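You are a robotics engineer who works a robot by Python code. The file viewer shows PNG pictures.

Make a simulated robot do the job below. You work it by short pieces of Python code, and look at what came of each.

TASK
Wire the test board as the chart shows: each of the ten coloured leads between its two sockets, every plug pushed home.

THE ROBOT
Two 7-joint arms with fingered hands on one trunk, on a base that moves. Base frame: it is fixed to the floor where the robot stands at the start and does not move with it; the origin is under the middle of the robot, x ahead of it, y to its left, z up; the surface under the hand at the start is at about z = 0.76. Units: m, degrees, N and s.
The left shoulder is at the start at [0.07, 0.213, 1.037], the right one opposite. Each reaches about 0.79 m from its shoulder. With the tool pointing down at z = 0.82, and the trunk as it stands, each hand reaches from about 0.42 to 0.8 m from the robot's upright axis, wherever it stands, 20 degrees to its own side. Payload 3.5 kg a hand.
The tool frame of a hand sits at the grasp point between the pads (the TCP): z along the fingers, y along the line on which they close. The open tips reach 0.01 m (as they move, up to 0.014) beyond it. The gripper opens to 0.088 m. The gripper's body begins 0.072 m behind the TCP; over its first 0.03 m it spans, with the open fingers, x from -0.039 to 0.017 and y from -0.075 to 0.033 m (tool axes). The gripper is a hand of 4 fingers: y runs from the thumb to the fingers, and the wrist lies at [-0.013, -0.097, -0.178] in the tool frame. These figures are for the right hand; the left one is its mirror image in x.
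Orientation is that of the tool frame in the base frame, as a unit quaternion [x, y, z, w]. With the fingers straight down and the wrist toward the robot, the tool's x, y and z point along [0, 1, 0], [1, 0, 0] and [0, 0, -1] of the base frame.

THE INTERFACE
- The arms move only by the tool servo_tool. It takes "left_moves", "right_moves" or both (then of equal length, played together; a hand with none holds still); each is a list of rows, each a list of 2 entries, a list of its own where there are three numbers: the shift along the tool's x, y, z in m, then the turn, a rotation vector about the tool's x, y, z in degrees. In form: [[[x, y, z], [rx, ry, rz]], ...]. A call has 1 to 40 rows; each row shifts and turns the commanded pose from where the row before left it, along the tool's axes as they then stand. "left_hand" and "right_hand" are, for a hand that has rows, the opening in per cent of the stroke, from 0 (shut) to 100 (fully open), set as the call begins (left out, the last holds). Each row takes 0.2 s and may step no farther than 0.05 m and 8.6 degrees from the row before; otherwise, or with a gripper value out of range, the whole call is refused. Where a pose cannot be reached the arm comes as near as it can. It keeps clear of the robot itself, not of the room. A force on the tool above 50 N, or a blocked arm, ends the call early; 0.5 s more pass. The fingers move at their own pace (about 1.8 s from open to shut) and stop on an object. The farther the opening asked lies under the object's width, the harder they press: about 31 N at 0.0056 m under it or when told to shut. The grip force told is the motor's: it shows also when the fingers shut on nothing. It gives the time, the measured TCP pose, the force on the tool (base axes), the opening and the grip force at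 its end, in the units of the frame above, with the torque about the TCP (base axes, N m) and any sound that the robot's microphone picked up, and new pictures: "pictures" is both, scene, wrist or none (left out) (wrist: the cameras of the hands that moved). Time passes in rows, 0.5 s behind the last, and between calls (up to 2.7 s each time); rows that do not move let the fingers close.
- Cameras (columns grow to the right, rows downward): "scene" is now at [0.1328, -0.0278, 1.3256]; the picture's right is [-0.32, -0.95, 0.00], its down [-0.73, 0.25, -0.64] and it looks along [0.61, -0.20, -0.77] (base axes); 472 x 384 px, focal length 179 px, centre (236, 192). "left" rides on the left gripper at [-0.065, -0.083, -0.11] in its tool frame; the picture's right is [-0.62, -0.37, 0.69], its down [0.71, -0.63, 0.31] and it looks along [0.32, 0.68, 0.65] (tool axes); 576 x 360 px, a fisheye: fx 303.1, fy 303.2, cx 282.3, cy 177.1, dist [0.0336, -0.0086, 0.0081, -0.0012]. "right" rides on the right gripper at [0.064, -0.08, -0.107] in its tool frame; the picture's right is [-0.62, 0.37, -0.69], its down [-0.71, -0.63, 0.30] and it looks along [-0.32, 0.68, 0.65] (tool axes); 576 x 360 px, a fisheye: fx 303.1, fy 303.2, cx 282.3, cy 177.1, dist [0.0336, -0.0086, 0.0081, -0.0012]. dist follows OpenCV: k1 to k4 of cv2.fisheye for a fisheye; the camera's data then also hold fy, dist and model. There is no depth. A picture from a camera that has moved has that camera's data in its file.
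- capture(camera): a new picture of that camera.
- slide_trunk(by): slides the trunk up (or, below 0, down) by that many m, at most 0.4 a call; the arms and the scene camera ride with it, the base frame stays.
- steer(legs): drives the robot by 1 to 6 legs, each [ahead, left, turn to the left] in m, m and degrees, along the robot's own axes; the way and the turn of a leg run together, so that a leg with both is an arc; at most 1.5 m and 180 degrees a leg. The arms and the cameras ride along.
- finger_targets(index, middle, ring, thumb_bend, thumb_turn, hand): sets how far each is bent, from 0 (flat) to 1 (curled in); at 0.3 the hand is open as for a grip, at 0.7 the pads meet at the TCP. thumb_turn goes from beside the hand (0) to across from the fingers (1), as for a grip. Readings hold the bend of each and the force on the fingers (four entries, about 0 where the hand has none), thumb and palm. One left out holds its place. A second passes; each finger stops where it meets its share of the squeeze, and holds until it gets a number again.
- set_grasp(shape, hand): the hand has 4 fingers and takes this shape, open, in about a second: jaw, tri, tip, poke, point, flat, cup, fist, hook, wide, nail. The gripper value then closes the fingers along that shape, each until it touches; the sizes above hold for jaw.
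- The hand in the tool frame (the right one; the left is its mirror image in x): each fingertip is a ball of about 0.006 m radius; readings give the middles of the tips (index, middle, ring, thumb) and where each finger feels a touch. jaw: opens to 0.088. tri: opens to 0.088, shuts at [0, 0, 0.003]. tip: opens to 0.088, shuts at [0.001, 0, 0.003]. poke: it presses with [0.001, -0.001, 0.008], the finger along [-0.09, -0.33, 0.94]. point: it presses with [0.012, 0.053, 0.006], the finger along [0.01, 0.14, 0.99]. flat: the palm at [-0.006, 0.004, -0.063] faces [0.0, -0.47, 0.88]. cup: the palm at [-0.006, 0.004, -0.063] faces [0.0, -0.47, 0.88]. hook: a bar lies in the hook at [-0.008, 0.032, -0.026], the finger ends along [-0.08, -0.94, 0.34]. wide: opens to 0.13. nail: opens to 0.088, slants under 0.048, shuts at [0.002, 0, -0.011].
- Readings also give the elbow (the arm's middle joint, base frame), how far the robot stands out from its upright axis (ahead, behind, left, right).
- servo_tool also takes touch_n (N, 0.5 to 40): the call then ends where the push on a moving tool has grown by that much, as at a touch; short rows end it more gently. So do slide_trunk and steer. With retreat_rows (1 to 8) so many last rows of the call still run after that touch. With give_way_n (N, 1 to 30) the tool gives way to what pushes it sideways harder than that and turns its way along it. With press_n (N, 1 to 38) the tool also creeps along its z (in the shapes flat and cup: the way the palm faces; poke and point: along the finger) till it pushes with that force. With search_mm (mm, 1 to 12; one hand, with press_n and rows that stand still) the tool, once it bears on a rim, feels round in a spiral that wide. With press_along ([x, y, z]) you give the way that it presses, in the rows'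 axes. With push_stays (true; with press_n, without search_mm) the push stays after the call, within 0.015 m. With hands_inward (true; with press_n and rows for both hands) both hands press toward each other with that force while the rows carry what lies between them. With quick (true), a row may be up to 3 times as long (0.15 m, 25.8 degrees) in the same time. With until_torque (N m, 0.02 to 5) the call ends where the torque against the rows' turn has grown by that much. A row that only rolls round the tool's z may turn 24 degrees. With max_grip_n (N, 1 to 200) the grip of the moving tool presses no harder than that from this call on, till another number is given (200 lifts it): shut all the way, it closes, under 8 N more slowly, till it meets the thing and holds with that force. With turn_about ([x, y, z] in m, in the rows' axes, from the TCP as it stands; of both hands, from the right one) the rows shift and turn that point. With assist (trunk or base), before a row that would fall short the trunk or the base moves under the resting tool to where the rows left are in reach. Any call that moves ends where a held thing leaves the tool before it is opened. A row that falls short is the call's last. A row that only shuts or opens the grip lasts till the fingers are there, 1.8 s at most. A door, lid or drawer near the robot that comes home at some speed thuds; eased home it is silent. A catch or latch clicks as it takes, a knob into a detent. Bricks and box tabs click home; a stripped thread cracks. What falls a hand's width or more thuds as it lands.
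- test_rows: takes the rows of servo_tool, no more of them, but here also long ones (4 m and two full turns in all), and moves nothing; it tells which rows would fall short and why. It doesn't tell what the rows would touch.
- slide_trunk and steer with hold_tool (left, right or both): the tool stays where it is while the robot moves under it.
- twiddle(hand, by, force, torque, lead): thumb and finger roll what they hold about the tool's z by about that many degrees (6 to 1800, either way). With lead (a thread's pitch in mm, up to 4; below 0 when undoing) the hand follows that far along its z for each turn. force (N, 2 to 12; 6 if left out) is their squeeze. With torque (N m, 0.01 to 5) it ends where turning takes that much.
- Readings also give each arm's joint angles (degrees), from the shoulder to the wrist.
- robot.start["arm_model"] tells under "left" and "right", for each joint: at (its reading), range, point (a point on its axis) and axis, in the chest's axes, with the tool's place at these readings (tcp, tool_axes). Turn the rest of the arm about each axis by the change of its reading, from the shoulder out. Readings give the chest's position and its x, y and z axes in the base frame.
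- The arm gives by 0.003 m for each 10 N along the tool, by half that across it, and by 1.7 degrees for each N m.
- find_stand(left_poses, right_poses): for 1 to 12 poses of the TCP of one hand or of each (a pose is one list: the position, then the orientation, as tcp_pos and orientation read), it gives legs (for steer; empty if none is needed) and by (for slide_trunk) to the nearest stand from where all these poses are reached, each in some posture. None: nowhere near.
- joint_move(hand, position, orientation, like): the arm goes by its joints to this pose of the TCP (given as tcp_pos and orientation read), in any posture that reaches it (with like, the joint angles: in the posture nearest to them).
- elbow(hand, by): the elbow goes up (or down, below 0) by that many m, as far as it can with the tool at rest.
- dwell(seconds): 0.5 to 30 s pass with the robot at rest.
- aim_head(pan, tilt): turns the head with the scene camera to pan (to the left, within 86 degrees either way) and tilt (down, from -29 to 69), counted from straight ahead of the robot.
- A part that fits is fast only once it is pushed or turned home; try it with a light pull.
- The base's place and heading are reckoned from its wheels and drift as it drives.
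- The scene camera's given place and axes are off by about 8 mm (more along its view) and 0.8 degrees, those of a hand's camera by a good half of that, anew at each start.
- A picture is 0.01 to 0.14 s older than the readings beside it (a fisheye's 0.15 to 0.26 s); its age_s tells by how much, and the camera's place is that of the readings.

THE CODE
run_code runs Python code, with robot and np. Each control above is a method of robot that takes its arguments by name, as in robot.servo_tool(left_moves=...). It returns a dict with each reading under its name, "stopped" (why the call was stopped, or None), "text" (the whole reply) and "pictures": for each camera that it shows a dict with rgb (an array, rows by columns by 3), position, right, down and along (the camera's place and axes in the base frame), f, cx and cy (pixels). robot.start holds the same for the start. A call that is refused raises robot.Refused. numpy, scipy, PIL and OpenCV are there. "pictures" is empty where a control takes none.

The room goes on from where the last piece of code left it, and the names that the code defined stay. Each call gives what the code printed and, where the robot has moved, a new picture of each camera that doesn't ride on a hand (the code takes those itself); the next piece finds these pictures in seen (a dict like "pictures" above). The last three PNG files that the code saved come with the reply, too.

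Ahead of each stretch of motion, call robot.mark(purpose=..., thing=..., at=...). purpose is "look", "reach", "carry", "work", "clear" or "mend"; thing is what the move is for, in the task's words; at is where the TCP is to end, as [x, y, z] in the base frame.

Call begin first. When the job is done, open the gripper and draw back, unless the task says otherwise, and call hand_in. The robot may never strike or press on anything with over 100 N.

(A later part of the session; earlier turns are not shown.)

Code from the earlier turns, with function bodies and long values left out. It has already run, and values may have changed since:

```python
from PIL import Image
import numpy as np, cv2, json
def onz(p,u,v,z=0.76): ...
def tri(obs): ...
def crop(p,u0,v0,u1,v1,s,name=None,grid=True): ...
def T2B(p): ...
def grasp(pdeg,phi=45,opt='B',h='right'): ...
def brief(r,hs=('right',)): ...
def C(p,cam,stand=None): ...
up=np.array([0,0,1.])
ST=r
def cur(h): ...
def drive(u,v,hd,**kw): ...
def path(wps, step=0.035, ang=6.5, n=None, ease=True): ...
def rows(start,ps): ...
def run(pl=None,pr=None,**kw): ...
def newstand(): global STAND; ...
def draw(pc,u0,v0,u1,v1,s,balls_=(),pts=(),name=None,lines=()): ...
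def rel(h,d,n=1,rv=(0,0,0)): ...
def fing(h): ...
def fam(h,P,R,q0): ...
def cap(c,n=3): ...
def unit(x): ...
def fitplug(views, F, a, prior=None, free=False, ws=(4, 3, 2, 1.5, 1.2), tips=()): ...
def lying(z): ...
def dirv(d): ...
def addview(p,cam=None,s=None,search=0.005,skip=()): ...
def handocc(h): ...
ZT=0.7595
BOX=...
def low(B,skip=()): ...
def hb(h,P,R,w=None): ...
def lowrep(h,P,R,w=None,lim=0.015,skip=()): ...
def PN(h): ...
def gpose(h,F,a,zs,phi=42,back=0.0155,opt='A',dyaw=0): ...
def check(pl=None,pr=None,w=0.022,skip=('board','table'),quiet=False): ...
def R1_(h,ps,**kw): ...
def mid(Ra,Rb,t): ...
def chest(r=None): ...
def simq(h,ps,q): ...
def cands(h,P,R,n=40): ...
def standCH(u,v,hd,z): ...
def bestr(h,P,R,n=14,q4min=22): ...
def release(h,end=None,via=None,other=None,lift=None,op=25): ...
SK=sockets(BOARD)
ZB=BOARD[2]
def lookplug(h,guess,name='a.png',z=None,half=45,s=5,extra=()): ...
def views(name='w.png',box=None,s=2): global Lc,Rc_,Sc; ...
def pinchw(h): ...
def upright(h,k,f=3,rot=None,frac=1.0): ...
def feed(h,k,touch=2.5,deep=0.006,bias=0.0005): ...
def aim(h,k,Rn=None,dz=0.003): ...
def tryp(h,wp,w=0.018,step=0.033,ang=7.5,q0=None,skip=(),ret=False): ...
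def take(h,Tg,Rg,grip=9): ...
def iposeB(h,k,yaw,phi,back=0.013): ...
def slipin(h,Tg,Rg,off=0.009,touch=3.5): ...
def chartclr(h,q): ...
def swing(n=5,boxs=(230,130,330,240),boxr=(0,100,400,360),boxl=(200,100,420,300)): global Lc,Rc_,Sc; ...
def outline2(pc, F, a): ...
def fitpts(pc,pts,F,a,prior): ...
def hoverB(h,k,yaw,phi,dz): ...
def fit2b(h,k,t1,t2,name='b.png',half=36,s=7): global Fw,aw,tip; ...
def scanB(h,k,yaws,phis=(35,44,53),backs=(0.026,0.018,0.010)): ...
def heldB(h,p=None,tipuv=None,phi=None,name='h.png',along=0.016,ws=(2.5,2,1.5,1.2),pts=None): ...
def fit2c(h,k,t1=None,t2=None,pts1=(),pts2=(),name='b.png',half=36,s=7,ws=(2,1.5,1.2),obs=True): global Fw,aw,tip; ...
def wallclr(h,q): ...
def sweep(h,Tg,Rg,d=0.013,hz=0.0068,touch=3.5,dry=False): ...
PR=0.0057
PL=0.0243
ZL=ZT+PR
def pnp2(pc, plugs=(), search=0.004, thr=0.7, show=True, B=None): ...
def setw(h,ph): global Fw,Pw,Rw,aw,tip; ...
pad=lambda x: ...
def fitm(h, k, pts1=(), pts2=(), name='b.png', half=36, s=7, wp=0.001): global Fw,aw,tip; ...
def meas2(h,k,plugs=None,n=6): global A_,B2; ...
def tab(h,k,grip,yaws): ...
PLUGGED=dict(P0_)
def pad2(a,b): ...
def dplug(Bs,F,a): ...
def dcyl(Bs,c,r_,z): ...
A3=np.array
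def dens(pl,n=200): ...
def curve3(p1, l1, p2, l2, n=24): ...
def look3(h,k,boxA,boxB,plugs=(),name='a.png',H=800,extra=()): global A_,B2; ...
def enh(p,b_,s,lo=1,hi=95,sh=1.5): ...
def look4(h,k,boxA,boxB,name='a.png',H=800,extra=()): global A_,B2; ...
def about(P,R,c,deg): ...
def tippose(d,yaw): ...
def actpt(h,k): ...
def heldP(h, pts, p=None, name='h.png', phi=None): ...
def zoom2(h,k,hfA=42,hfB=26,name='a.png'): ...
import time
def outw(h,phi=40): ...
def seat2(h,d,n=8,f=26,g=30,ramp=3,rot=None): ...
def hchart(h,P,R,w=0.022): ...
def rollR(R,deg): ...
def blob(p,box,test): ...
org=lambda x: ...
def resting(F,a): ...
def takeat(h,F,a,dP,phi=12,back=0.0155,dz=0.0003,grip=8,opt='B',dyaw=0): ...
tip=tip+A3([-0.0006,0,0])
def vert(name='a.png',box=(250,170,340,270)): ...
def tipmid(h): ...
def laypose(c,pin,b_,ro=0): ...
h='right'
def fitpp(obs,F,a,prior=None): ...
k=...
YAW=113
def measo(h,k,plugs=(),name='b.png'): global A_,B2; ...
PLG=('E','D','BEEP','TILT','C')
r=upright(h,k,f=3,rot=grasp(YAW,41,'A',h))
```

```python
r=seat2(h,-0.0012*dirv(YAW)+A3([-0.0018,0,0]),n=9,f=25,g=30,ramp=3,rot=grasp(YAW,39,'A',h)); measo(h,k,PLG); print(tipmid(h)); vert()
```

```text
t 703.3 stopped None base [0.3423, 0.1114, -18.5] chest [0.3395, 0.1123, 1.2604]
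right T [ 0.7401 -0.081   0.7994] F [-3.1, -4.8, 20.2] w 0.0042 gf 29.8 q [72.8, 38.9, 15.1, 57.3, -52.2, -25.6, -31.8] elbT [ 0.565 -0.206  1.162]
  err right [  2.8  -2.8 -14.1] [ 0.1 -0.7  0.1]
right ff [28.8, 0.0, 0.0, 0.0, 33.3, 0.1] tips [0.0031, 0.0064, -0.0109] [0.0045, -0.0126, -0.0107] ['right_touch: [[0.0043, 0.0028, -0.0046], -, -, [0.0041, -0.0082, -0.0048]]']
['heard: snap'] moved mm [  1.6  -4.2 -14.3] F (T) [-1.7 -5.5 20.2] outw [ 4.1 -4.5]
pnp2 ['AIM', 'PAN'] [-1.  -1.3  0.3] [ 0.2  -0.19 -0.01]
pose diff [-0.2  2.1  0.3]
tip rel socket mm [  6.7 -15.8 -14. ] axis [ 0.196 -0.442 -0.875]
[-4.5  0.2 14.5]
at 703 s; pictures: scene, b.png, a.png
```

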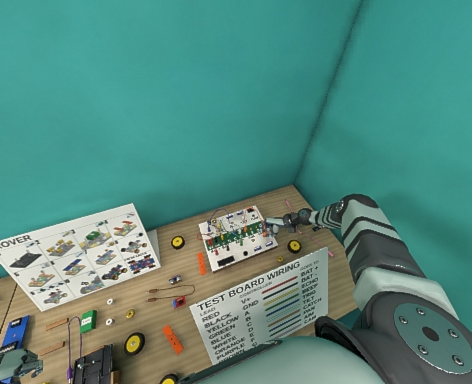

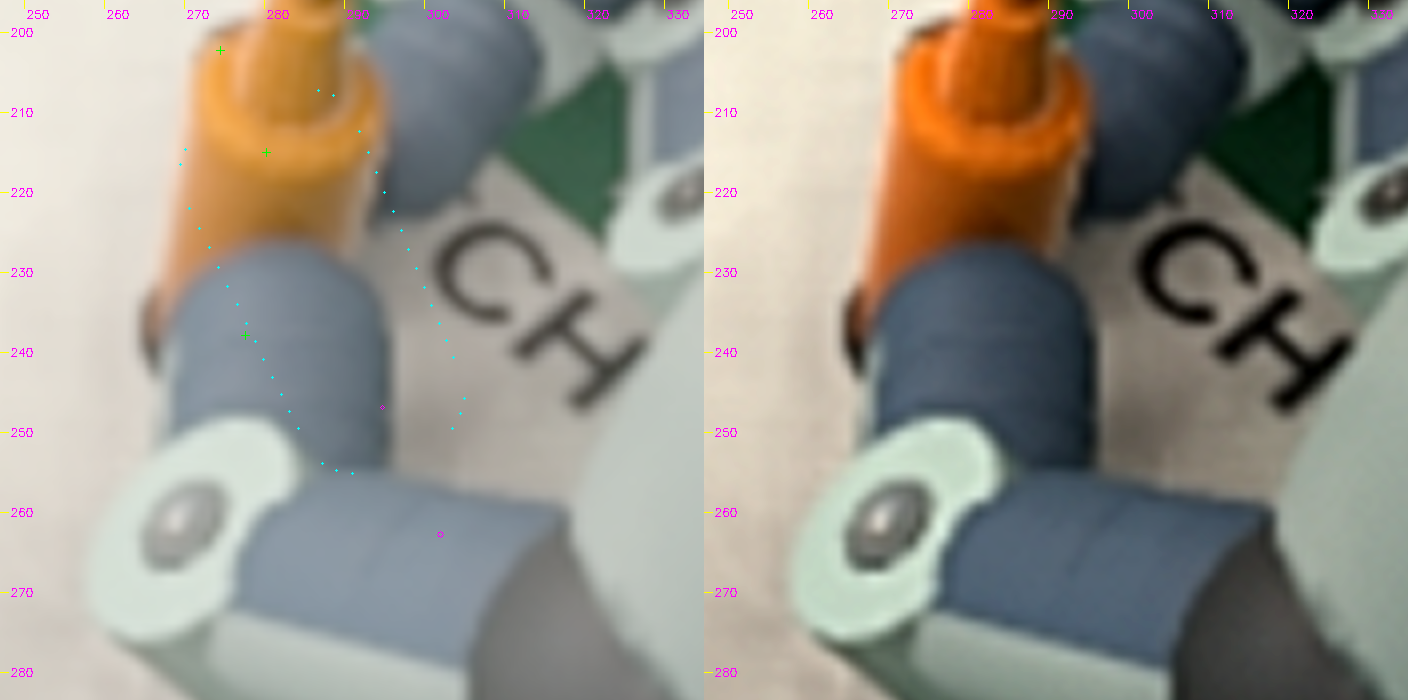

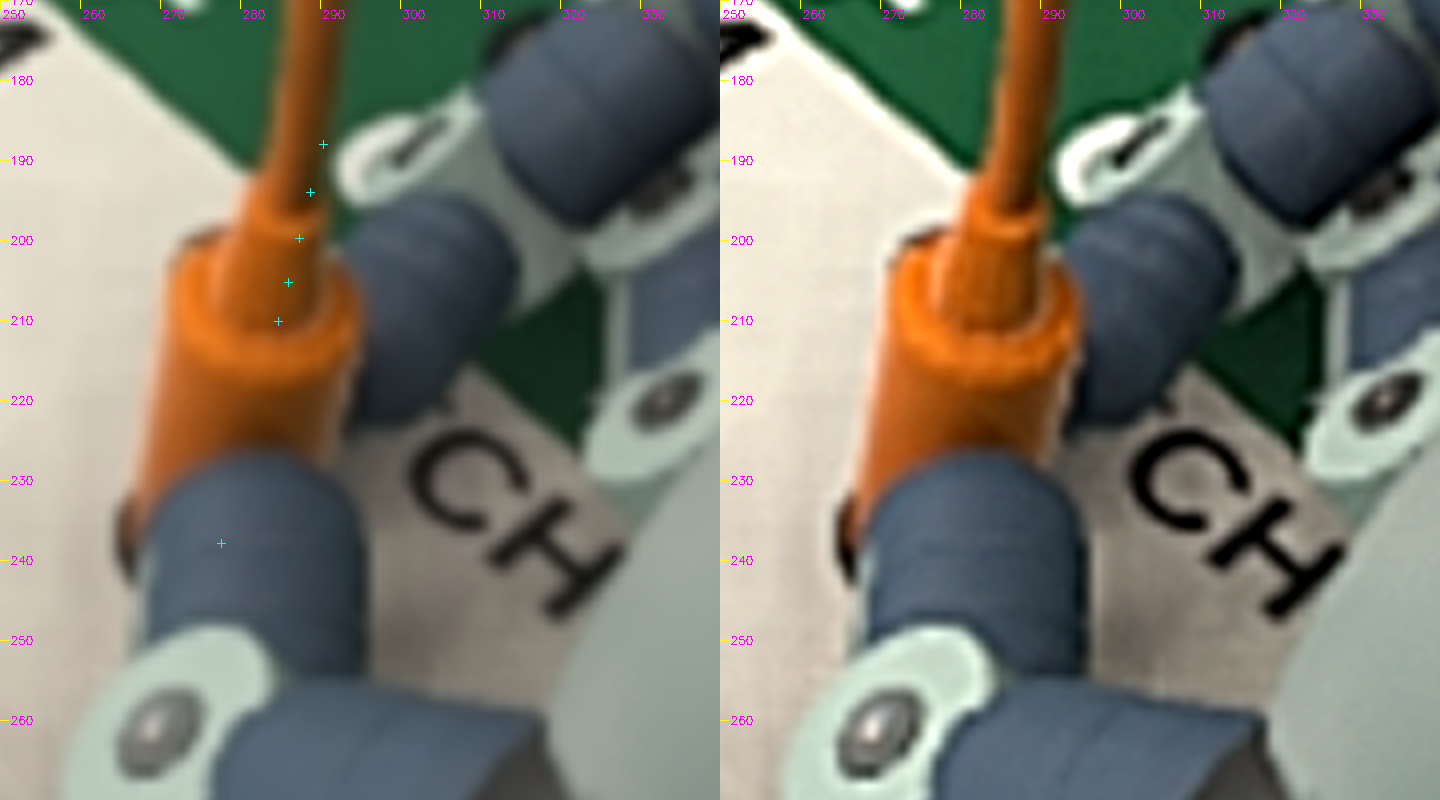

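```python
PLUGGED['CATCH']='orange'
Lc=C(cap('left',4),'left'); Sc=C(cap('scene',4),'scene')
PU=[]
for nose,rear in (((366,264),(343,278)),((349,240),(327,254))):
    n_=onz(Lc,*nose,ZL); r_=onz(Lc,*rear,ZL); F,a,q=fitplug([(Lc,None)],n_,unit(n_-r_),prior=lying(ZL),ws=(3,2,1.5,1.2)); print(np.round(F,4),np.degrees(np.arctan2(a[1],a[0])),q); PU.append((F,a))
Image.fromarray(np.hstack([draw(Lc,270,110,430,290,5,pts=[PU[0][0],PU[1][0]])[:899],crop(Sc,60,335,120,384,15)[:730].repeat(1,0) if 0 else np.pad(crop(Sc,60,335,120,384,12),((0,899-588),(0,0),(0,0)))])).save('a.png')
print('corner',tri([(Lc,305.5,226),(Sc,73.5,361)]),'far corner',tri([(Lc,278.5,150),(Sc,111,345)]))
print('post',tri([(Lc,311,171),(Sc,78,368)]))
```

```text
[0.5406 0.6676 0.7652] -168.3031722440207 [(28, 28)]
[0.5465 0.6381 0.7652] -168.32161834547654 [(32, 32)]
corner (array([0.57053506, 0.6331225 , 0.8159247 ]), [array([-0.9,  0.3]), array([0. , 0.3])]) far corner (array([0.57196382, 0.53357386, 0.81331606]), [array([ 0.9, -0.4]), array([-0. , -0.4])])
post (array([0.54547205, 0.60322234, 0.84064228]), [array([-0.4,  0.2]), array([-0. ,  0.2])])
at 703 s; pictures: a.png
```

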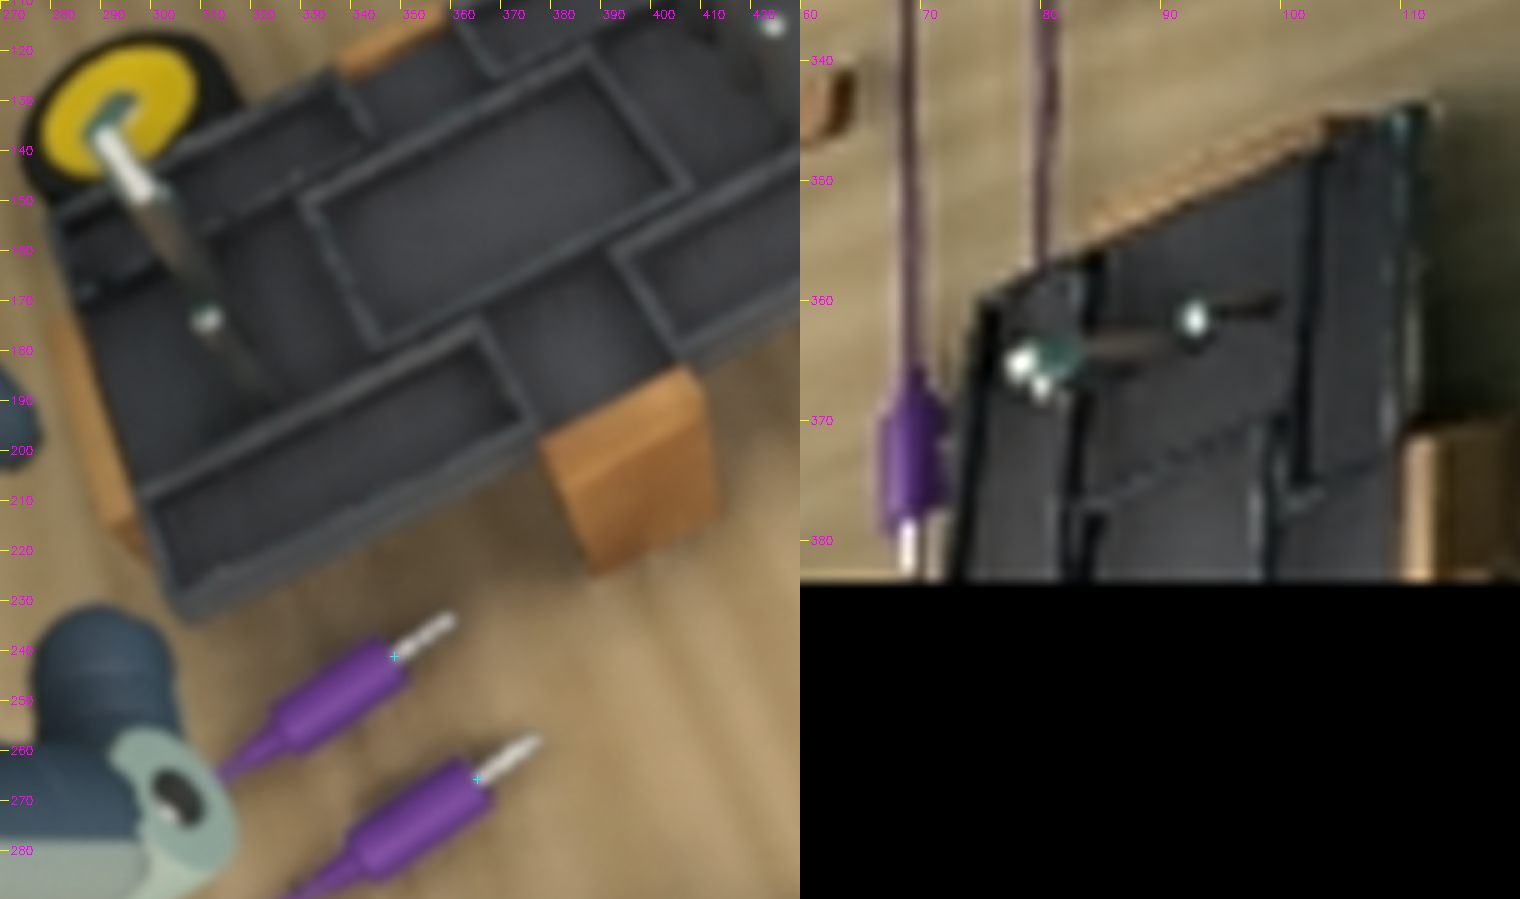

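```python
BOX['jig']=[0.40,0.572,0.53,0.634,0.817]; BOX['jigw']=[0.57,0.584,0.55,0.615,0.812]; BOX['post']=[0.535,0.56,0.57,0.608,0.89]
print([np.round(onz(Lc,*uv,0.778),3) for uv in ((368,331),(411,311),(441,299),(375,351))],[np.round(onz(Lc,*uv,0.775),3) for uv in ((270,339),(280,336),(203,287),(215,304))])
BOX['motorL']=[0.485,0.56,0.715,0.755,0.784]
F,a=PU[0]
for dy in (25,32,38):
    for b_ in (10,20,32):
        Tg,Rg=gpose('left',F,a,ZT,phi=b_,opt='A',dyaw=dy,back=0.0135); B_=hb('left',Tg,Rg,0.026); tw=PU[1]; d=B_[:,:3]-tw[0]; s_=np.clip(d@tw[1],-0.026,0); dd=np.linalg.norm(d-np.outer(s_,tw[1]),axis=1)-B_[:,3]-PR
        P,R=cur('left'); ps=path([(P,R),(Tg+0.08*up,Rg),(Tg,Rg)],step=0.01); m=min(min(low(hb('left',p_,r_,0.026))[n_][0] for n_ in ('jig','jigw','post')) for p_,r_ in ps); Q,W,bad=simq('left',ps,ST['left_joint angles'])
        print(dy,b_,lowrep('left',Tg,Rg,0.026,lim=0.025),'twin %.4f'%dd.min(),dd.argmin(),'path %.3f'%m,np.round(Q[-1]),round(bad,4))
```

```text
[array([0.556, 0.725, 0.778]), array([0.519, 0.724, 0.778]), array([0.494, 0.725, 0.778]), array([0.556, 0.743, 0.778])] [array([0.643, 0.703, 0.775]), array([0.632, 0.703, 0.775]), array([0.711, 0.627, 0.775]), array([0.697, 0.651, 0.775])]
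25 10 {'table': (-0.001, 17), 'jig': (0.001, 29), 'jigw': (0.019, 29), 'motorL': (0.006, 19)} twin -0.0030 26 path 0.001 [ 169.  106.  -32.   65.   39.  -39. -157.] 0.0002
25 20 {'table': (-0.001, 17), 'jig': (0.006, 28), 'jigw': (0.022, 29), 'motorL': (0.004, 19)} twin -0.0028 25 path 0.006 [  51.   71.   43.   57.  -25.  -55. -102.] 0.0002
25 32 {'table': (-0.001, 17), 'jig': (0.007, 26), 'jigw': (0.025, 29), 'motorL': (0.001, 20)} twin -0.0027 25 path 0.007 [  38.   63.   62.   39.  -12.  -74. -102.] 0.0001
32 10 {'table': (-0.001, 17), 'jig': (0.006, 29), 'jigw': (0.022, 29), 'motorL': (0.008, 19)} twin -0.0015 25 path 0.006 [ 164.  102.  -39.   71.   19.  -39. -139.] 0.0001
32 20 {'table': (-0.001, 17), 'jig': (0.009, 26), 'motorL': (0.006, 20)} twin -0.0011 25 path 0.009 [ 48.  72.  44.  58. -32. -51. -93.] 0.0002
32 32 {'table': (-0.001, 17), 'jig': (0.011, 26), 'motorL': (0.002, 20)} twin -0.0007 25 path 0.011 [ 33.  66.  68.  41. -19. -71. -93.] 0.0002
38 10 {'table': (-0.001, 17), 'jig': (0.009, 29), 'jigw': (0.025, 29), 'motorL': (0.011, 19)} twin 0.0004 25 path 0.009 [ 164.  100.  -46.   74.    5.  -37. -126.] 0.0002
38 20 {'table': (-0.001, 17), 'jig': (0.013, 26), 'motorL': (0.008, 20)} twin 0.0009 25 path 0.013 [ 169.  110.  -27.   58.   46.  -42. -149.] 0.004
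38 32 {'table': (-0.001, 17), 'jig': (0.014, 26), 'motorL': (0.003, 20)} twin 0.0015 25 path 0.014 [ 28.  67.  72.  42. -27. -68. -83.] 0.0001
at 703 s; pictures: none, as the robot has not moved
```

```python
Tg,Rg=gpose('left',F,a,ZT,phi=18,opt='A',dyaw=38,back=0.0135); Tg=Tg-0.0012*Rg[:,1]
P,R=cur('left'); pl=path([(P,R),(Tg+0.085*up+A3([0.003,0.006,0]),Rg),(Tg+0.04*up,Rg)],step=0.012,ang=5)
print(len(pl),robot.test_rows(left_moves=rows(cur('left'),pl+path([pl[-1],(Tg-0.004*up,Rg)],step=0.01)))['text'])
Q,W,bad=simq('left',pl+[(Tg,Rg)],ST['left_joint angles']); print(np.round(Q),W)
print([np.round(q) for q in fam('left',Tg,Rg,Q[-1])[::8]])
```

```text
13 every row is in reach
left fingertips at the last pose, as now bent (base frame): [[0.727, 0.478, 0.761], [0.731, 0.504, 0.787], [0.742, 0.515, 0.789], [0.708, 0.507, 0.762]]
[[ 127.   66.  -21.   80.    1.  -65. -131.]
 [ 130.   69.  -22.   80.    2.  -63. -129.]
 [ 132.   71.  -23.   81.    3.  -61. -126.]
 [ 136.   74.  -25.   81.    3.  -59. -124.]
 [ 140.   77.  -27.   81.    3.  -56. -121.]
 [ 144.   79.  -32.   81.    2.  -54. -118.]
 [ 149.   81.  -37.   82.   -1.  -51. -114.]
 [ 152.   83.  -42.   82.   -6.  -48. -109.]
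 [ 153.   84.  -43.   82.   -7.  -46. -107.]
 [ 152.   87.  -40.   80.   -3.  -46. -111.]
 [ 152.   90.  -36.   79.    3.  -45. -115.]
 [ 155.   94.  -35.   76.   11.  -45. -120.]
 [ 157.   95.  -35.   75.   14.  -45. -123.]
 [ 169.  107.  -34.   62.   36.  -44. -142.]] {'chart': 0.258, 'sheet': 0.181, 'rwall': 0.769, 'bwall': 0.345}
[array([ 169.,  107.,  -34.,   62.,   36.,  -44., -142.])]
at 703 s; pictures: scene
```

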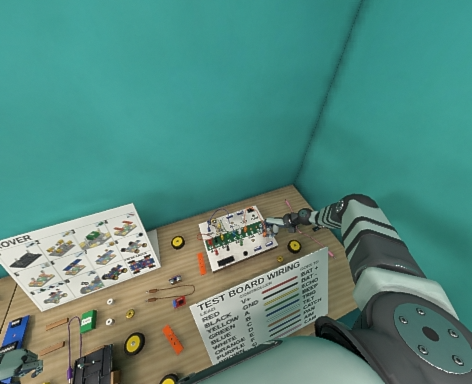

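```python
P,R=cur('right'); Rt=grasp(92,33,'A'); end=(A3([0.83,-0.17,0.862]),Rt)
pr=release('right',end,[(P+A3([0.02,-0.035,0.042]),mid(R,Rt,0.15))])
P,R=cur('left'); pl=path([(P,R),(Tg+0.066*up,Rg)],step=0.010,ang=4)
pl,pr=pad2(pl,pr); check(pl,pr,w=0.018)
t=robot.test_rows(left_moves=rows(cur('left'),pl),right_moves=rows(cur('right'),pr))['text']; print(t[:100])
if t.startswith('every'):
    robot.mark(purpose='reach',thing='purple plug',at=list(T2B(Tg)))
    r=run(pl,pr,right_hand=21,left_hand=30); out,pcP=lookplug('left',PU,name='a.png',half=45,s=4); Rc_=C(cap('right'),'right'); Image.fromarray(Rc_['rgb']).save('b.png')
```

```text
t 704.0 stopped None base [0.3424, 0.1115, -18.5] chest [0.3419, 0.1112, 1.2608]
right T [ 0.7401 -0.0811  0.8002] F [-0.2, -2.8, 4.0] w 0.0022 gf 30.1 q [74.4, 39.1, 13.8, 59.4, -51.7, -24.8, -32.4] elbT [ 0.566 -0.208  1.17 ]
  err right [ 0.  -0.1 -7.7] [-0.2  0.6 -0.3]
right ff [25.2, 0.0, 0.1, 0.0, 26.0, 0.0] tips [0.0027, 0.0056, -0.0102] [0.0035, -0.0115, -0.0097] ['right_touch: [[0.0041, 0.0032, -0.0052], -, -, [0.0036, -0.0103, -0.0056]]']
left 12 rows; near: {} end q [ 140.   86.  -30.   81.   -6.  -45. -109.] 
right 12 rows; near: {'chart': 0.046, 'sCATCH': 0.004, 'CATCH': 0.005} end q [ 86.  43.  13.  58. -40. -19. -20.] 
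arm gap 0.286
every row is in reach
left fingertips at the last pose, as now bent (base frame): [[0.726, 0.479, 0.
t 707.9 stopped None base [0.3423, 0.1115, -18.5] chest [0.3418, 0.1117, 1.2611]
left T [0.5544 0.6693 0.8204] F [0.5, -0.5, -0.1] w 0.0257 gf 0.0 q [139.4, 86.1, -30.9, 80.8, -8.8, -44.8, -107.7] elbT [0.411 0.705 1.25 ]
right T [ 0.8266 -0.1675  0.8599] F [0.1, 0.4, -0.2] w 0.0194 gf 0.1 q [87.6, 43.5, 11.3, 60.2, -40.4, -17.8, -21.4] elbT [ 0.564 -0.224  1.223]
  err left [ 0.7  0.4 -0.3] [ 0.  -0.1  0.3]
  err right [-3.4  2.5 -2.1] [-0.   0.1  0.3]
[0.5419 0.6675 0.7652] yaw -168.6 [(27, 27)]
[0.5478 0.6381 0.7652] yaw -169.0 [(30, 30)]
at 708 s; pictures: scene, a.png, b.png
```

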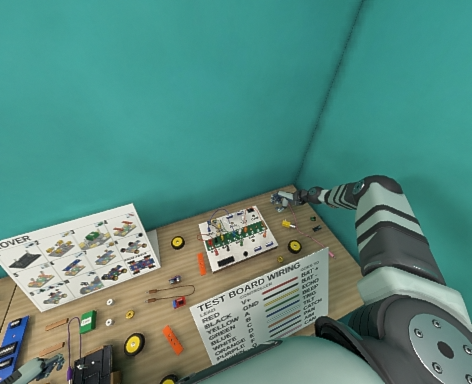

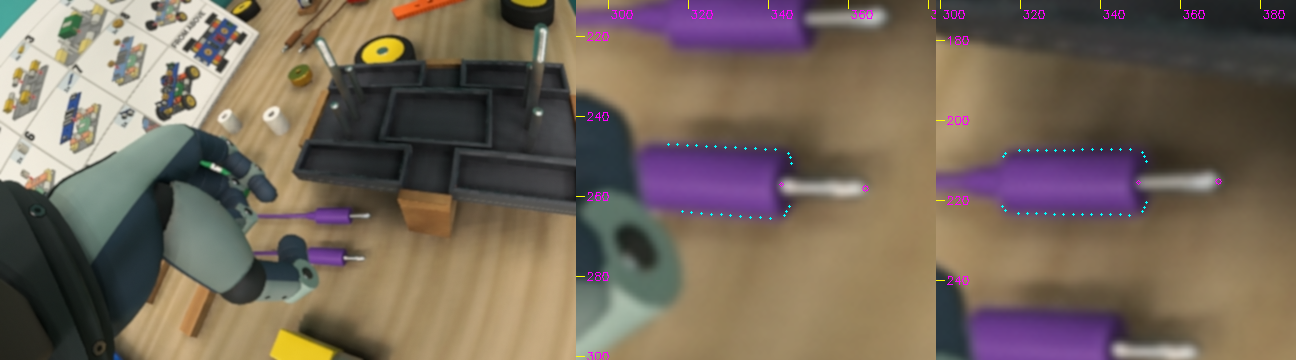

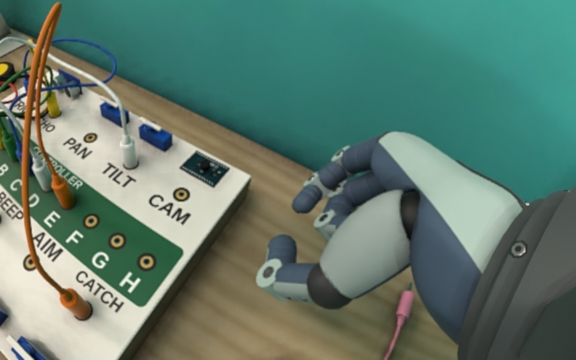

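```python
h='left'; F,a=out[0]; Tg,Rg=gpose(h,F,a,ZT,phi=18,opt='A',dyaw=38,back=0.0135); Tg=Tg-0.0012*Rg[:,1]
P,R=cur(h); r=R1_(h,path([(P,R),(Tg+0.018*up,Rg)],step=0.006,ease=False),touch_n=3)
if not r['stopped']:
    p=cap(h); out,pcP=lookplug(h,[out[0]],name='a.png',half=45,s=4)
```

```text
t 710.3 stopped None base [0.3423, 0.1115, -18.5] chest [0.3418, 0.1117, 1.2611]
left T [0.555  0.668  0.7732] F [0.0, -0.1, 0.5] w 0.0257 gf 0.1 q [161.9, 102.1, -32.8, 68.5, 26.2, -44.9, -133.5] elbT [0.39  0.692 1.179]
  err left [ 0.1 -0.6  0.5] [-0.3  0.   0.1]
[0.5414 0.6667 0.7652] yaw -168.2 [(16, 16)]
at 710 s; pictures: scene, a.png
```

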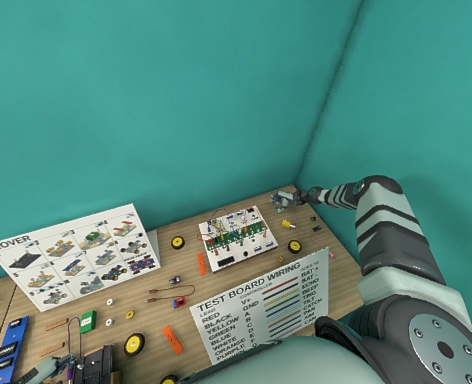

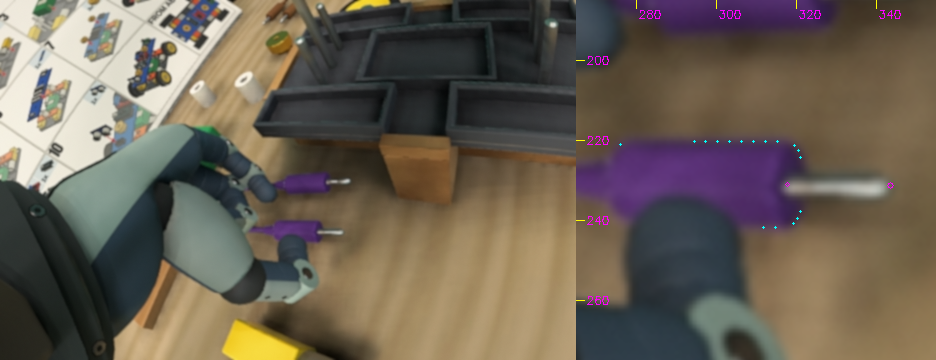

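```python
F,a=out[0]; Tg,Rg=gpose(h,F,a,ZT,phi=18,opt='A',dyaw=38,back=0.0135); Tg=Tg-0.0012*Rg[:,1]
ok=take(h,Tg,Rg,grip=7)
p=cap(h); Image.fromarray(np.hstack([p['rgb'],crop(p,230,150,350,270,3)])).save('a.png')
```

```text
t 712.1 stopped stopped in row 6 (left hand): the force on the tool changed by as much as was asked; the commanded pose now lies on the row's line, as far along as the tool got base [0.3423, 0.1115, -18.5] chest [0.3418, 0.1117, 1.2611]
left T [0.5536 0.6692 0.7564] F [0.0, -0.4, 0.9] w 0.0258 gf 0.0 q [167.7, 105.2, -37.3, 64.2, 28.8, -44.7, -137.1] elbT [0.392 0.689 1.164]
  err left [-0.9  1.1  9.7] [ 0.2 -0.1 -0.4]
touch z of pinch 0.7674 vs plan 0.7657
left ff [0.1, 0.0, 0.0, 0.0, 0.2, 0.1] tips [-0.0018, 0.0192, -0.0104] [-0.0018, -0.0201, -0.011] []
t 714.0 stopped None base [0.3423, 0.1115, -18.5] chest [0.3414, 0.1113, 1.2612]
left T [0.5534 0.67   0.7552] F [0.0, 0.9, 3.4] w 0.0099 gf 6.0 q [168.3, 105.5, -37.8, 63.7, 29.0, -44.8, -137.4] elbT [0.386 0.688 1.16 ]
  err left [-0.2  0.9 -1.2] [ 0.2 -0.1  0.1]
left ff [3.6, 0.0, 0.1, 0.1, 4.6, 0.1] tips [-0.0032, 0.0092, -0.0106] [-0.002, -0.0133, -0.0121] ['left_touch: [[0.0005, 0.0066, -0.0102], -, -, [-0.0013, -0.0086, -0.0073]]']
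at 714 s; pictures: scene, a.png
```

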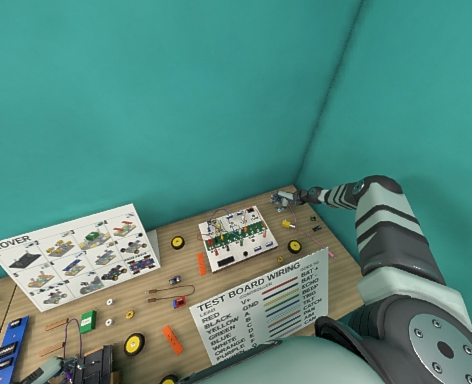

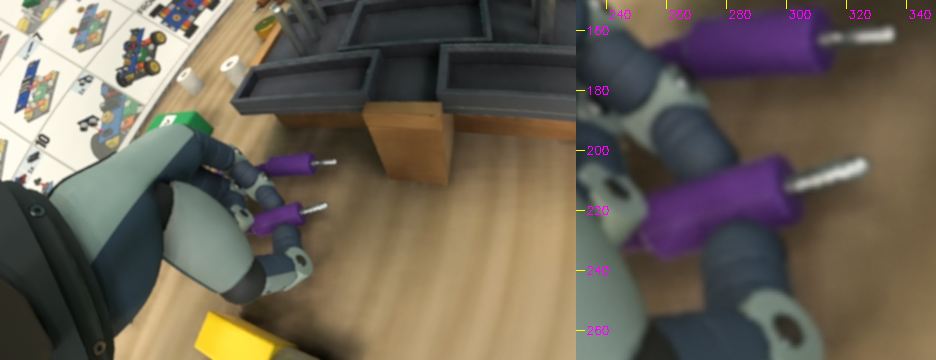

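```python
robot.mark(purpose='carry',thing='purple lead to the board',at=list(T2B([0.72,-0.06,1.2])))
r=R1_(h,rel(h,0.018*up,3),left_hand=0,max_grip_n=9); fing(h)
p=cap(h); Image.fromarray(np.hstack([p['rgb'],crop(p,230,150,350,270,3)])).save('a.png')
```

```text
t 715.0 stopped None base [0.3423, 0.1115, -18.5] chest [0.3417, 0.1116, 1.2611]
left T [0.554  0.6687 0.7709] F [0.1, 0.8, -0.4] w 0.008 gf 4.2 q [160.6, 101.7, -32.4, 69.4, 24.7, -44.2, -132.7] elbT [0.386 0.69  1.184]
  err left [ 0.6 -1.4 -2.3] [ 0.   0.2 -0. ]
left ff [3.1, 0.0, 0.0, 0.1, 2.9, 0.1] tips [-0.0027, 0.0088, -0.0095] [-0.002, -0.0133, -0.0121] ['left_touch: [[-0.002, 0.0048, -0.0114], -, -, [-0.0027, -0.0086, -0.0115]]']
at 715 s; pictures: scene, a.png
```

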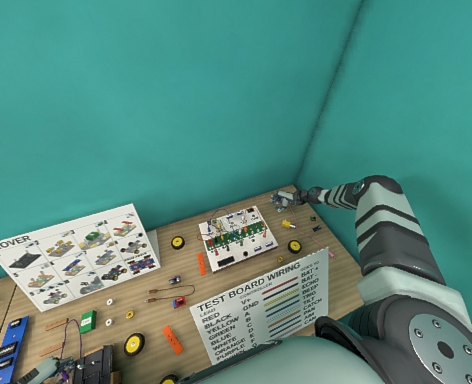

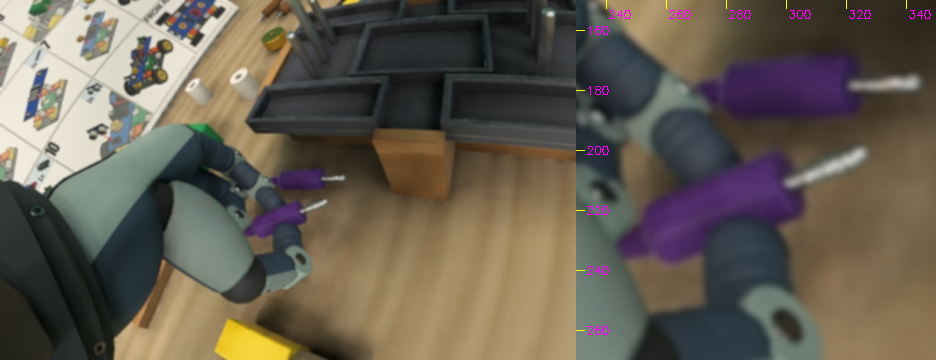

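```python
t0_=time.time()
PO={}
for k_,yaw in (('F',108),('PAN',45),('G',108),('AIM',120),('H',100),('CAM',50)):
    PO[k_+'h']=('right',)+iposeB('right',k_,yaw,40,0.034); PO[k_+'s']=('right',)+iposeB('right',k_,yaw,50,0.012)
Rg_=grasp(260,10,'B'); PO['pickfar']=('right',A3([0.82,-0.06,ZB+0.006])-Rg_@PN('right'),Rg_)
PO['lay']=('left',)+laypose((0.82,-0.06),250,18,-8)[:2]
PO['lay2']=('left',)+laypose((0.815,-0.06),225,18,-10)[:2]
PO['brown']=('left',)+gpose('left',A3([0.70,0.43,ZL]),dirv(78),ZT,phi=10,opt='B')
for v_ in (0.2,0.12,0.05):
    CH=standCH(0.297,v_,-2.6,1.261); print(v_,{n:round(bestr(*p,n=7,q4min=20)[0],3) for n,p in PO.items()},round(time.time()-t0_))
CH=None
```

```text
0.2 {'Fh': 0.029, 'Fs': 0.04, 'PANh': 0.083, 'PANs': 0.077, 'Gh': 0.029, 'Gs': 0.036, 'AIMh': 0.033, 'AIMs': 0.039, 'Hh': 0.03, 'Hs': 0.036, 'CAMh': 0.086, 'CAMs': 0.083, 'pickfar': 0.12, 'lay': -1, 'lay2': -1, 'brown': 0.132} 1
0.12 {'Fh': 0.065, 'Fs': 0.07, 'PANh': 0.047, 'PANs': 0.078, 'Gh': 0.071, 'Gs': 0.073, 'AIMh': 0.065, 'AIMs': 0.067, 'Hh': 0.075, 'Hs': 0.076, 'CAMh': 0.087, 'CAMs': 0.071, 'pickfar': 0.12, 'lay': 0.082, 'lay2': 0.082, 'brown': 0.132} 3
0.05 {'Fh': 0.067, 'Fs': 0.093, 'PANh': 0.052, 'PANs': 0.073, 'Gh': 0.051, 'Gs': 0.075, 'AIMh': 0.079, 'AIMs': 0.087, 'Hh': 0.027, 'Hs': 0.049, 'CAMh': 0.051, 'CAMs': 0.075, 'pickfar': 0.119, 'lay': 0.103, 'lay2': 0.116, 'brown': 0.132} 5
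at 715 s; pictures: none, as the robot has not moved
```

```python
Rc_=C(cap('right',4),'right'); Sc=C(cap('scene',4),'scene')
n_=onz(Rc_,408,292,ZL); r_=onz(Rc_,403,315,ZL); Fp,ap,q=fitplug([(Rc_,handocc('right'))],n_,unit(n_-r_),prior=lying(ZL),ws=(3,2,1.5,1.2)); print(np.round(Fp,4),np.degrees(np.arctan2(ap[1],ap[0])),q)
crop(Sc,270,190,350,275,9,name='a.png')
print([np.round(onz(Sc,*uv,ZL),3) for uv in ((329.5,252),(333,257))])
PK={}
for dy in (0,20,35):
    for b_ in (10,30):
        PK['p2A%d_%d'%(dy,b_)]=('right',)+gpose('right',Fp,ap,ZT,phi=b_,opt='A',dyaw=dy)
        PK['p1B%d_%d'%(dy,b_)]=('right',)+gpose('right',A3([0.56,-0.325,ZL]),dirv(182),ZT,phi=b_,opt='B',dyaw=dy)
for v_ in (0.12,0.09,0.05):
  for z_ in (1.261,1.18):
    CH=standCH(0.297,v_,-2.6,z_); print(v_,z_,{n:round(bestr(*p,n=7,q4min=15)[0],3) for n,p in sorted(PK.items())})
CH=None
```

```text
[ 0.8912 -0.2978  0.7652] -3.3298956983682966 [(28, 27)]
[array([ 0.572, -0.325,  0.765]), array([ 0.549, -0.324,  0.765])]
0.12 1.261 {'p1B0_10': 0.019, 'p1B0_30': 0.057, 'p1B20_10': 0.013, 'p1B20_30': 0.017, 'p1B35_10': 0.022, 'p1B35_30': -0.007, 'p2A0_10': -1, 'p2A0_30': 0.049, 'p2A20_10': 0.047, 'p2A20_30': 0.069, 'p2A35_10': 0.077, 'p2A35_30': 0.074}
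0.12 1.18 {'p1B0_10': 0.019, 'p1B0_30': -1, 'p1B20_10': 0.012, 'p1B20_30': 0.017, 'p1B35_10': -0.004, 'p1B35_30': -1, 'p2A0_10': 0.023, 'p2A0_30': 0.047, 'p2A20_10': 0.055, 'p2A20_30': 0.071, 'p2A35_10': 0.068, 'p2A35_30': 0.064}
0.09 1.261 {'p1B0_10': 0.019, 'p1B0_30': 0.057, 'p1B20_10': 0.011, 'p1B20_30': 0.017, 'p1B35_10': 0.012, 'p1B35_30': -0.007, 'p2A0_10': -1, 'p2A0_30': 0.063, 'p2A20_10': 0.061, 'p2A20_30': 0.081, 'p2A35_10': 0.089, 'p2A35_30': 0.085}
0.09 1.18 {'p1B0_10': 0.019, 'p1B0_30': -1, 'p1B20_10': 0.005, 'p1B20_30': 0.017, 'p1B35_10': -0.011, 'p1B35_30': -0.007, 'p2A0_10': 0.03, 'p2A0_30': 0.051, 'p2A20_10': 0.062, 'p2A20_30': 0.071, 'p2A35_10': 0.076, 'p2A35_30': 0.043}
0.05 1.261 {'p1B0_10': 0.019, 'p1B0_30': 0.057, 'p1B20_10': 0.005, 'p1B20_30': 0.017, 'p1B35_10': 0.004, 'p1B35_30': -0.007, 'p2A0_10': -1, 'p2A0_30': 0.068, 'p2A20_10': 0.07, 'p2A20_30': 0.089, 'p2A35_10': 0.101, 'p2A35_30': 0.084}
0.05 1.18 {'p1B0_10': -1, 'p1B0_30': -1, 'p1B20_10': -1, 'p1B20_30': -1, 'p1B35_10': -0.059, 'p1B35_30': -0.007, 'p2A0_10': 0.033, 'p2A0_30': 0.067, 'p2A20_10': 0.071, 'p2A20_30': 0.052, 'p2A35_10': 0.069, 'p2A35_30': 0.017}
at 715 s; pictures: a.png
```

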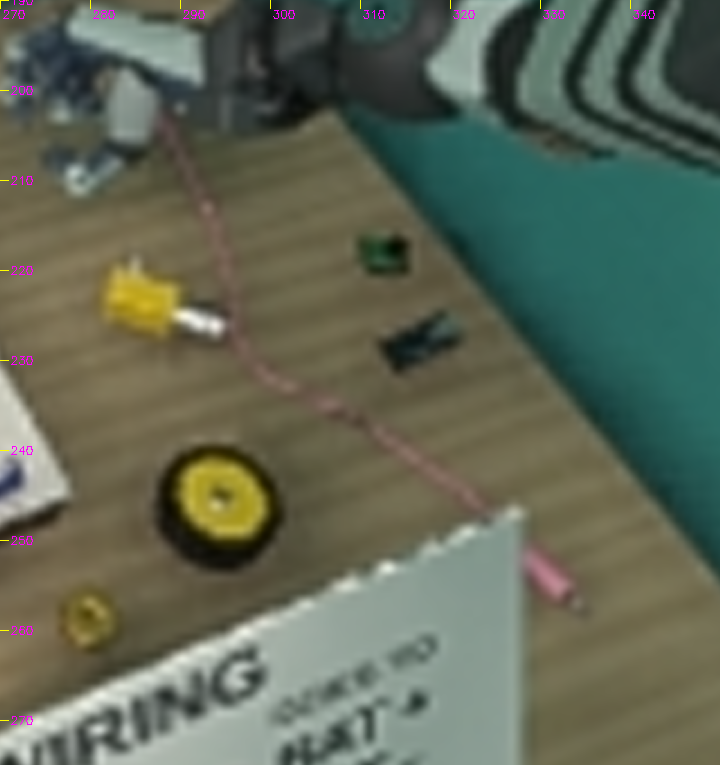

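```python
h='left'; P,R=cur(h); Rt=rollR(grasp(215,30,'A',h),-10)
wp=[(P,R),(P+A3([0.002,0.004,0.10]),R),(A3([0.555,0.65,1.0]),mid(R,Rt,0.4)),(A3([0.555,0.62,1.13]),mid(R,Rt,0.8)),(A3([0.565,0.60,1.21]),Rt)]
ps=tryp(h,wp,step=0.024,w=0.008); t=robot.test_rows(left_moves=rows(cur(h),ps))['text']; print(t[:300])
if t.startswith('every'):
    r=R1_(h,ps+[ps[-1]],left_hand=0,max_grip_n=11); fing(h); views('w.png',box=(0,220,200,384))
```

```text
20 rows {} {} end [169.  34. -68. 102. -83. -68. -37.] lim [ 1. 48. 76. 42.  1. 46. 42.] dq 25 IKERR 0.025
every row is in reach
left fingertips at the last pose, as now bent (base frame): [[0.713, 0.419, 1.222], [0.731, 0.444, 1.247], [0.745, 0.452, 1.245], [0.705, 0.439, 1.22]]
t 720.2 stopped None base [0.3423, 0.1115, -18.5] chest [0.3417, 0.1117, 1.2613]
left T [0.5636 0.6037 1.2117] F [-0.5, -0.1, -0.5] w 0.0066 gf 5.3 q [32.5, 121.8, 146.9, 97.8, 75.8, -80.1, -126.1] elbT [0.332 0.667 1.394]
  err left [-1.4  3.7  1.7] [-0.   0.2 -0. ]
left ff [4.4, 0.0, 0.1, 0.0, 4.5, 0.0] tips [-0.0026, 0.0087, -0.01] [-0.0029, -0.0137, -0.0126] ['left_touch: [[-0.0022, 0.0039, -0.0111], -, -, [-0.0032, -0.0076, -0.0113]]']
at 721 s; pictures: scene, w.png
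```

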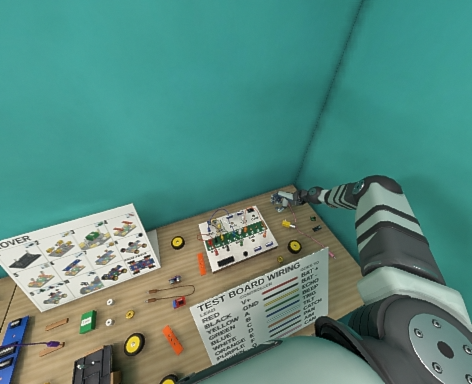

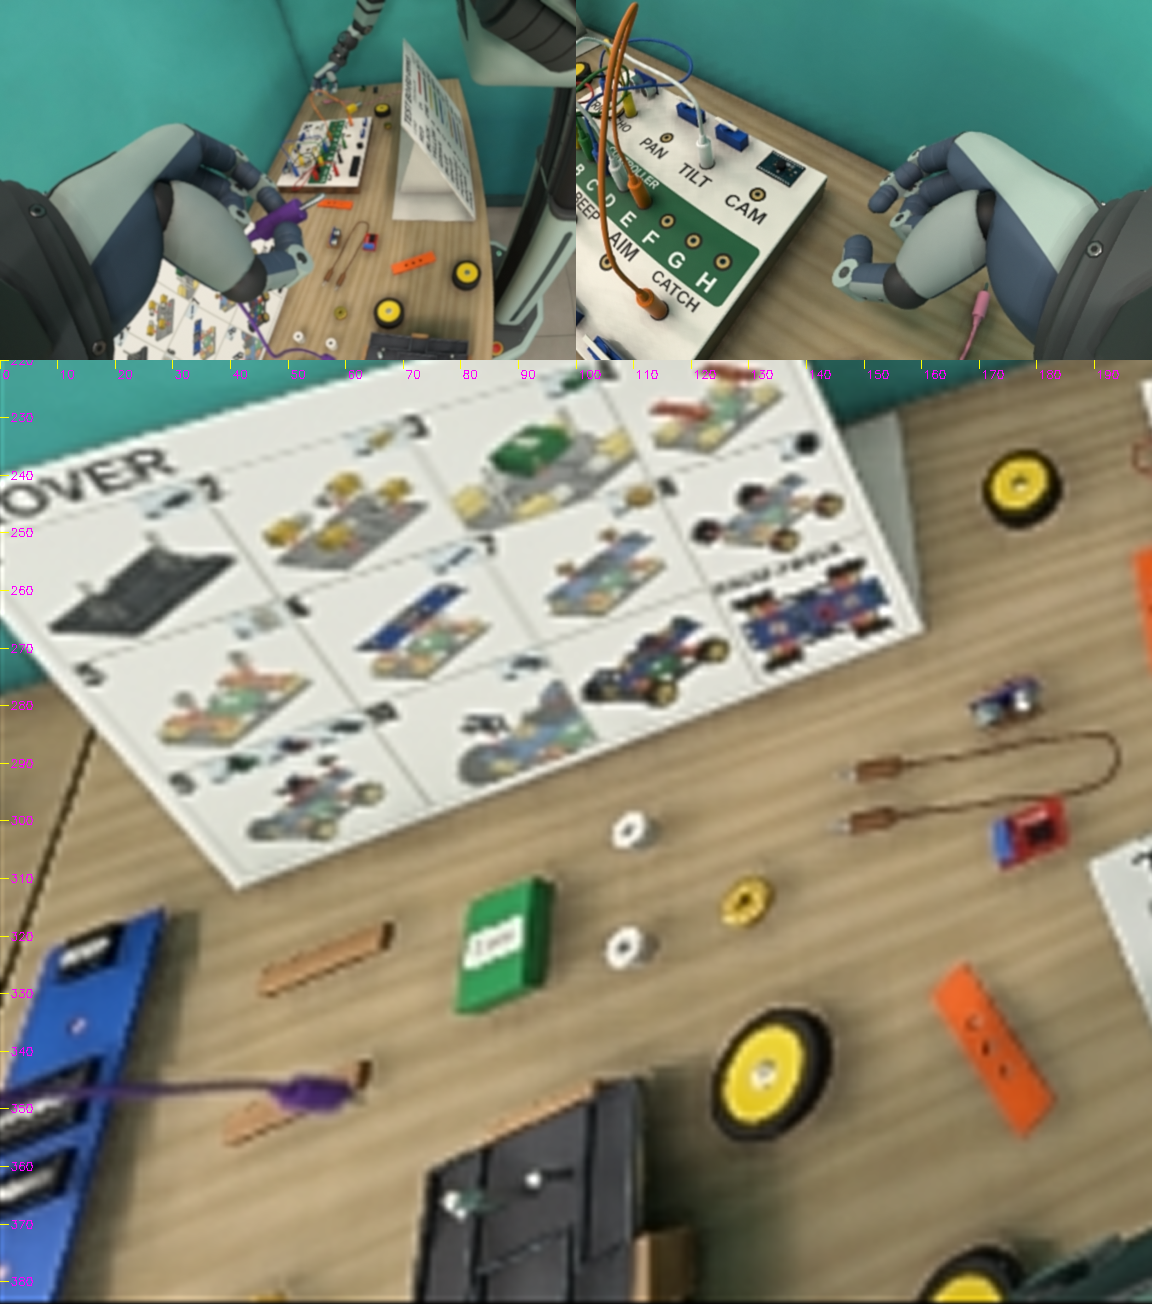

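```python
P,R=cur(h); q0=np.array(ST['left_joint angles'])
F_=fam(h,P,R,q0); print([np.round(q).astype(int).tolist() for q in F_[::4]])
print([np.round(q).astype(int).tolist() for q in cands(h,P,R)])
Rt2=rollR(grasp(185,25,'A',h),-22)
for nm,wp in (('direct',[(P,R),(A3([0.60,0.42,1.21]),mid(R,Rt2,0.6)),(A3([0.61,0.22,1.22]),Rt2)]),
              ('out',[(P,R),(A3([0.66,0.56,1.19]),mid(R,Rt2,0.6)),(A3([0.66,0.40,1.2]),Rt2),(A3([0.62,0.22,1.22]),Rt2)]),
              ('roll',[(P,R),(A3([0.61,0.53,1.19]),rollR(R,-25)),(A3([0.62,0.40,1.2]),rollR(Rt2,-10)),(A3([0.62,0.22,1.22]),Rt2)])):
    ps=tryp(h,wp,step=0.026); print(nm,robot.test_rows(left_moves=rows(cur(h),ps))['text'][:400])
```

```text
[[2, 136, 115, 96, -83, -78, -24], [8, 137, 116, 99, -68, -81, -33], [14, 137, 118, 101, -52, -83, -43], [18, 137, 120, 103, -37, -84, -54], [22, 137, 123, 105, -21, -85, -64], [25, 136, 126, 105, -5, -85, -74], [28, 134, 129, 105, 11, -85, -84], [30, 132, 133, 104, 27, -84, -94], [31, 129, 138, 103, 44, -84, -105], [31, 126, 143, 100, 60, -82, -115]]
[[21, 137, 122, 104, -25, -84, -61], [32, 124, 145, 99, 67, -81, -120], [3, 136, 115, 96, -80, -79, -25], [10, 137, 116, 100, -65, -81, -35], [30, 132, 133, 104, 26, -84, -94], [26, 135, 127, 105, 3, -85, -79]]
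17 rows {} {} end [ 75.  50. 138. 130.  60. -29. -60.] lim [95. 26.  1. 12. 16. 36. 55.] dq 8 
direct every row is in reach
left fingertips at the last pose, as now bent (base frame): [[0.65, 0.038, 1.232], [0.676, 0.057, 1.257], [0.691, 0.059, 1.255], [0.651, 0.058, 1.226]]
19 rows {} {} end [ -8. 146. 146. 143. -58. -40. -66.] lim [39.  1.  1.  1.  1. 30. 58.] dq 49 IKERR 0.129
out left hand would fall short: row 4, 5, 11, 12, 13, 14, 15, 16, 17, 18, 19 (row 4: the arm would meet the robot's body; short by 0.023 m and 4.0 degrees; another posture of the arm reaches the last pose; with assist the robot looks for a place from which the rows are in reach)
left fingertips at the last pose, as now bent (base frame): [[0.659, 0.036, 1.232], [0.686, 0.055, 1.257], [0.701, 0.056, 1.
17 rows {} {} end [107.  59.  94. 128.  32. -33. -57.] lim [63. 29.  4. 14.  7. 40. 52.] dq 28 
roll every row is in reach
left fingertips at the last pose, as now bent (base frame): [[0.659, 0.036, 1.232], [0.686, 0.055, 1.257], [0.701, 0.056, 1.255], [0.661, 0.056, 1.226]]
at 723 s; pictures: scene
```

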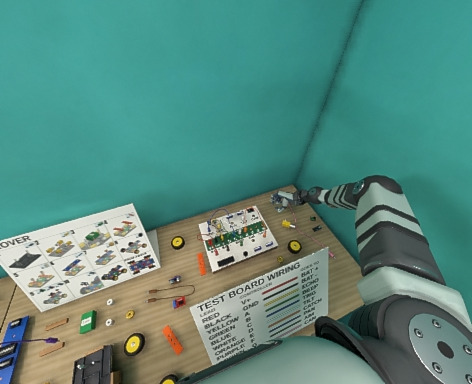

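```python
q=ST['right_joint angles']
for v_ in (0.17,0.14,0.11):
    CH=standCH(0.297,v_,-2.6,1.261); Q,W,bad=simq('right',[cur('right')],q); q=Q[-1]; print(v_,W,np.round(q))
CH=None
if W['rwall']>0.025:
    robot.mark(purpose='carry',thing='purple lead to the board',at=list(T2B([0.72,-0.06,1.2])))
    r=drive(0.297,0.11,-2.6,hold_tool='right'); brief(r,('left','right')); print(chest()[0],wallclr('right',ST['right_joint angles']),chartclr('right',ST['right_joint angles']))
    SK_old=dict(SK); newstand()
    for c_ in ('right','scene'):
        p=cap(c_,5); addview(p,c_,search=0.006,skip=tuple(PLUGGED))
    views('w.png',box=(160,170,330,290))
```

```text
0.17 {'chart': 0.119, 'sheet': 0.541, 'rwall': 0.083, 'bwall': 0.13} [ 90.  41.  10.  65. -38. -13. -22.]
0.14 {'chart': 0.132, 'sheet': 0.541, 'rwall': 0.079, 'bwall': 0.13} [ 92.  39.  10.  71. -36.  -8. -23.]
0.11 {'chart': 0.142, 'sheet': 0.541, 'rwall': 0.075, 'bwall': 0.13} [ 93.  36.  10.  76. -34.  -4. -24.]
t 726.0 stopped None base [0.3113, 0.0253, -18.6] chest [0.3165, 0.0232, 1.2612]
left T [0.5616 0.5123 1.2108] F [-0.4, -0.4, 0.3] w 0.0068 gf 4.9 q [32.4, 121.8, 146.7, 97.7, 75.7, -80.2, -126.3] elbT [0.33  0.58  1.395]
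right T [ 0.8268 -0.1672  0.8601] F [0.0, 0.1, 0.2] w 0.0194 gf 0.0 q [94.4, 36.1, 9.7, 77.3, -34.4, -3.2, -24.2] elbT [ 0.587 -0.288  1.249]
[0.29803527 0.10902049 1.2612    ] (0.075, 13, array([ 0.688, -0.309,  1.052,  0.04 ])) (0.144, 11, array([ 0.66 , -0.303,  1.11 ,  0.045]))
right sockets 3
scene sockets 3
at 729 s; pictures: scene, w.png
```

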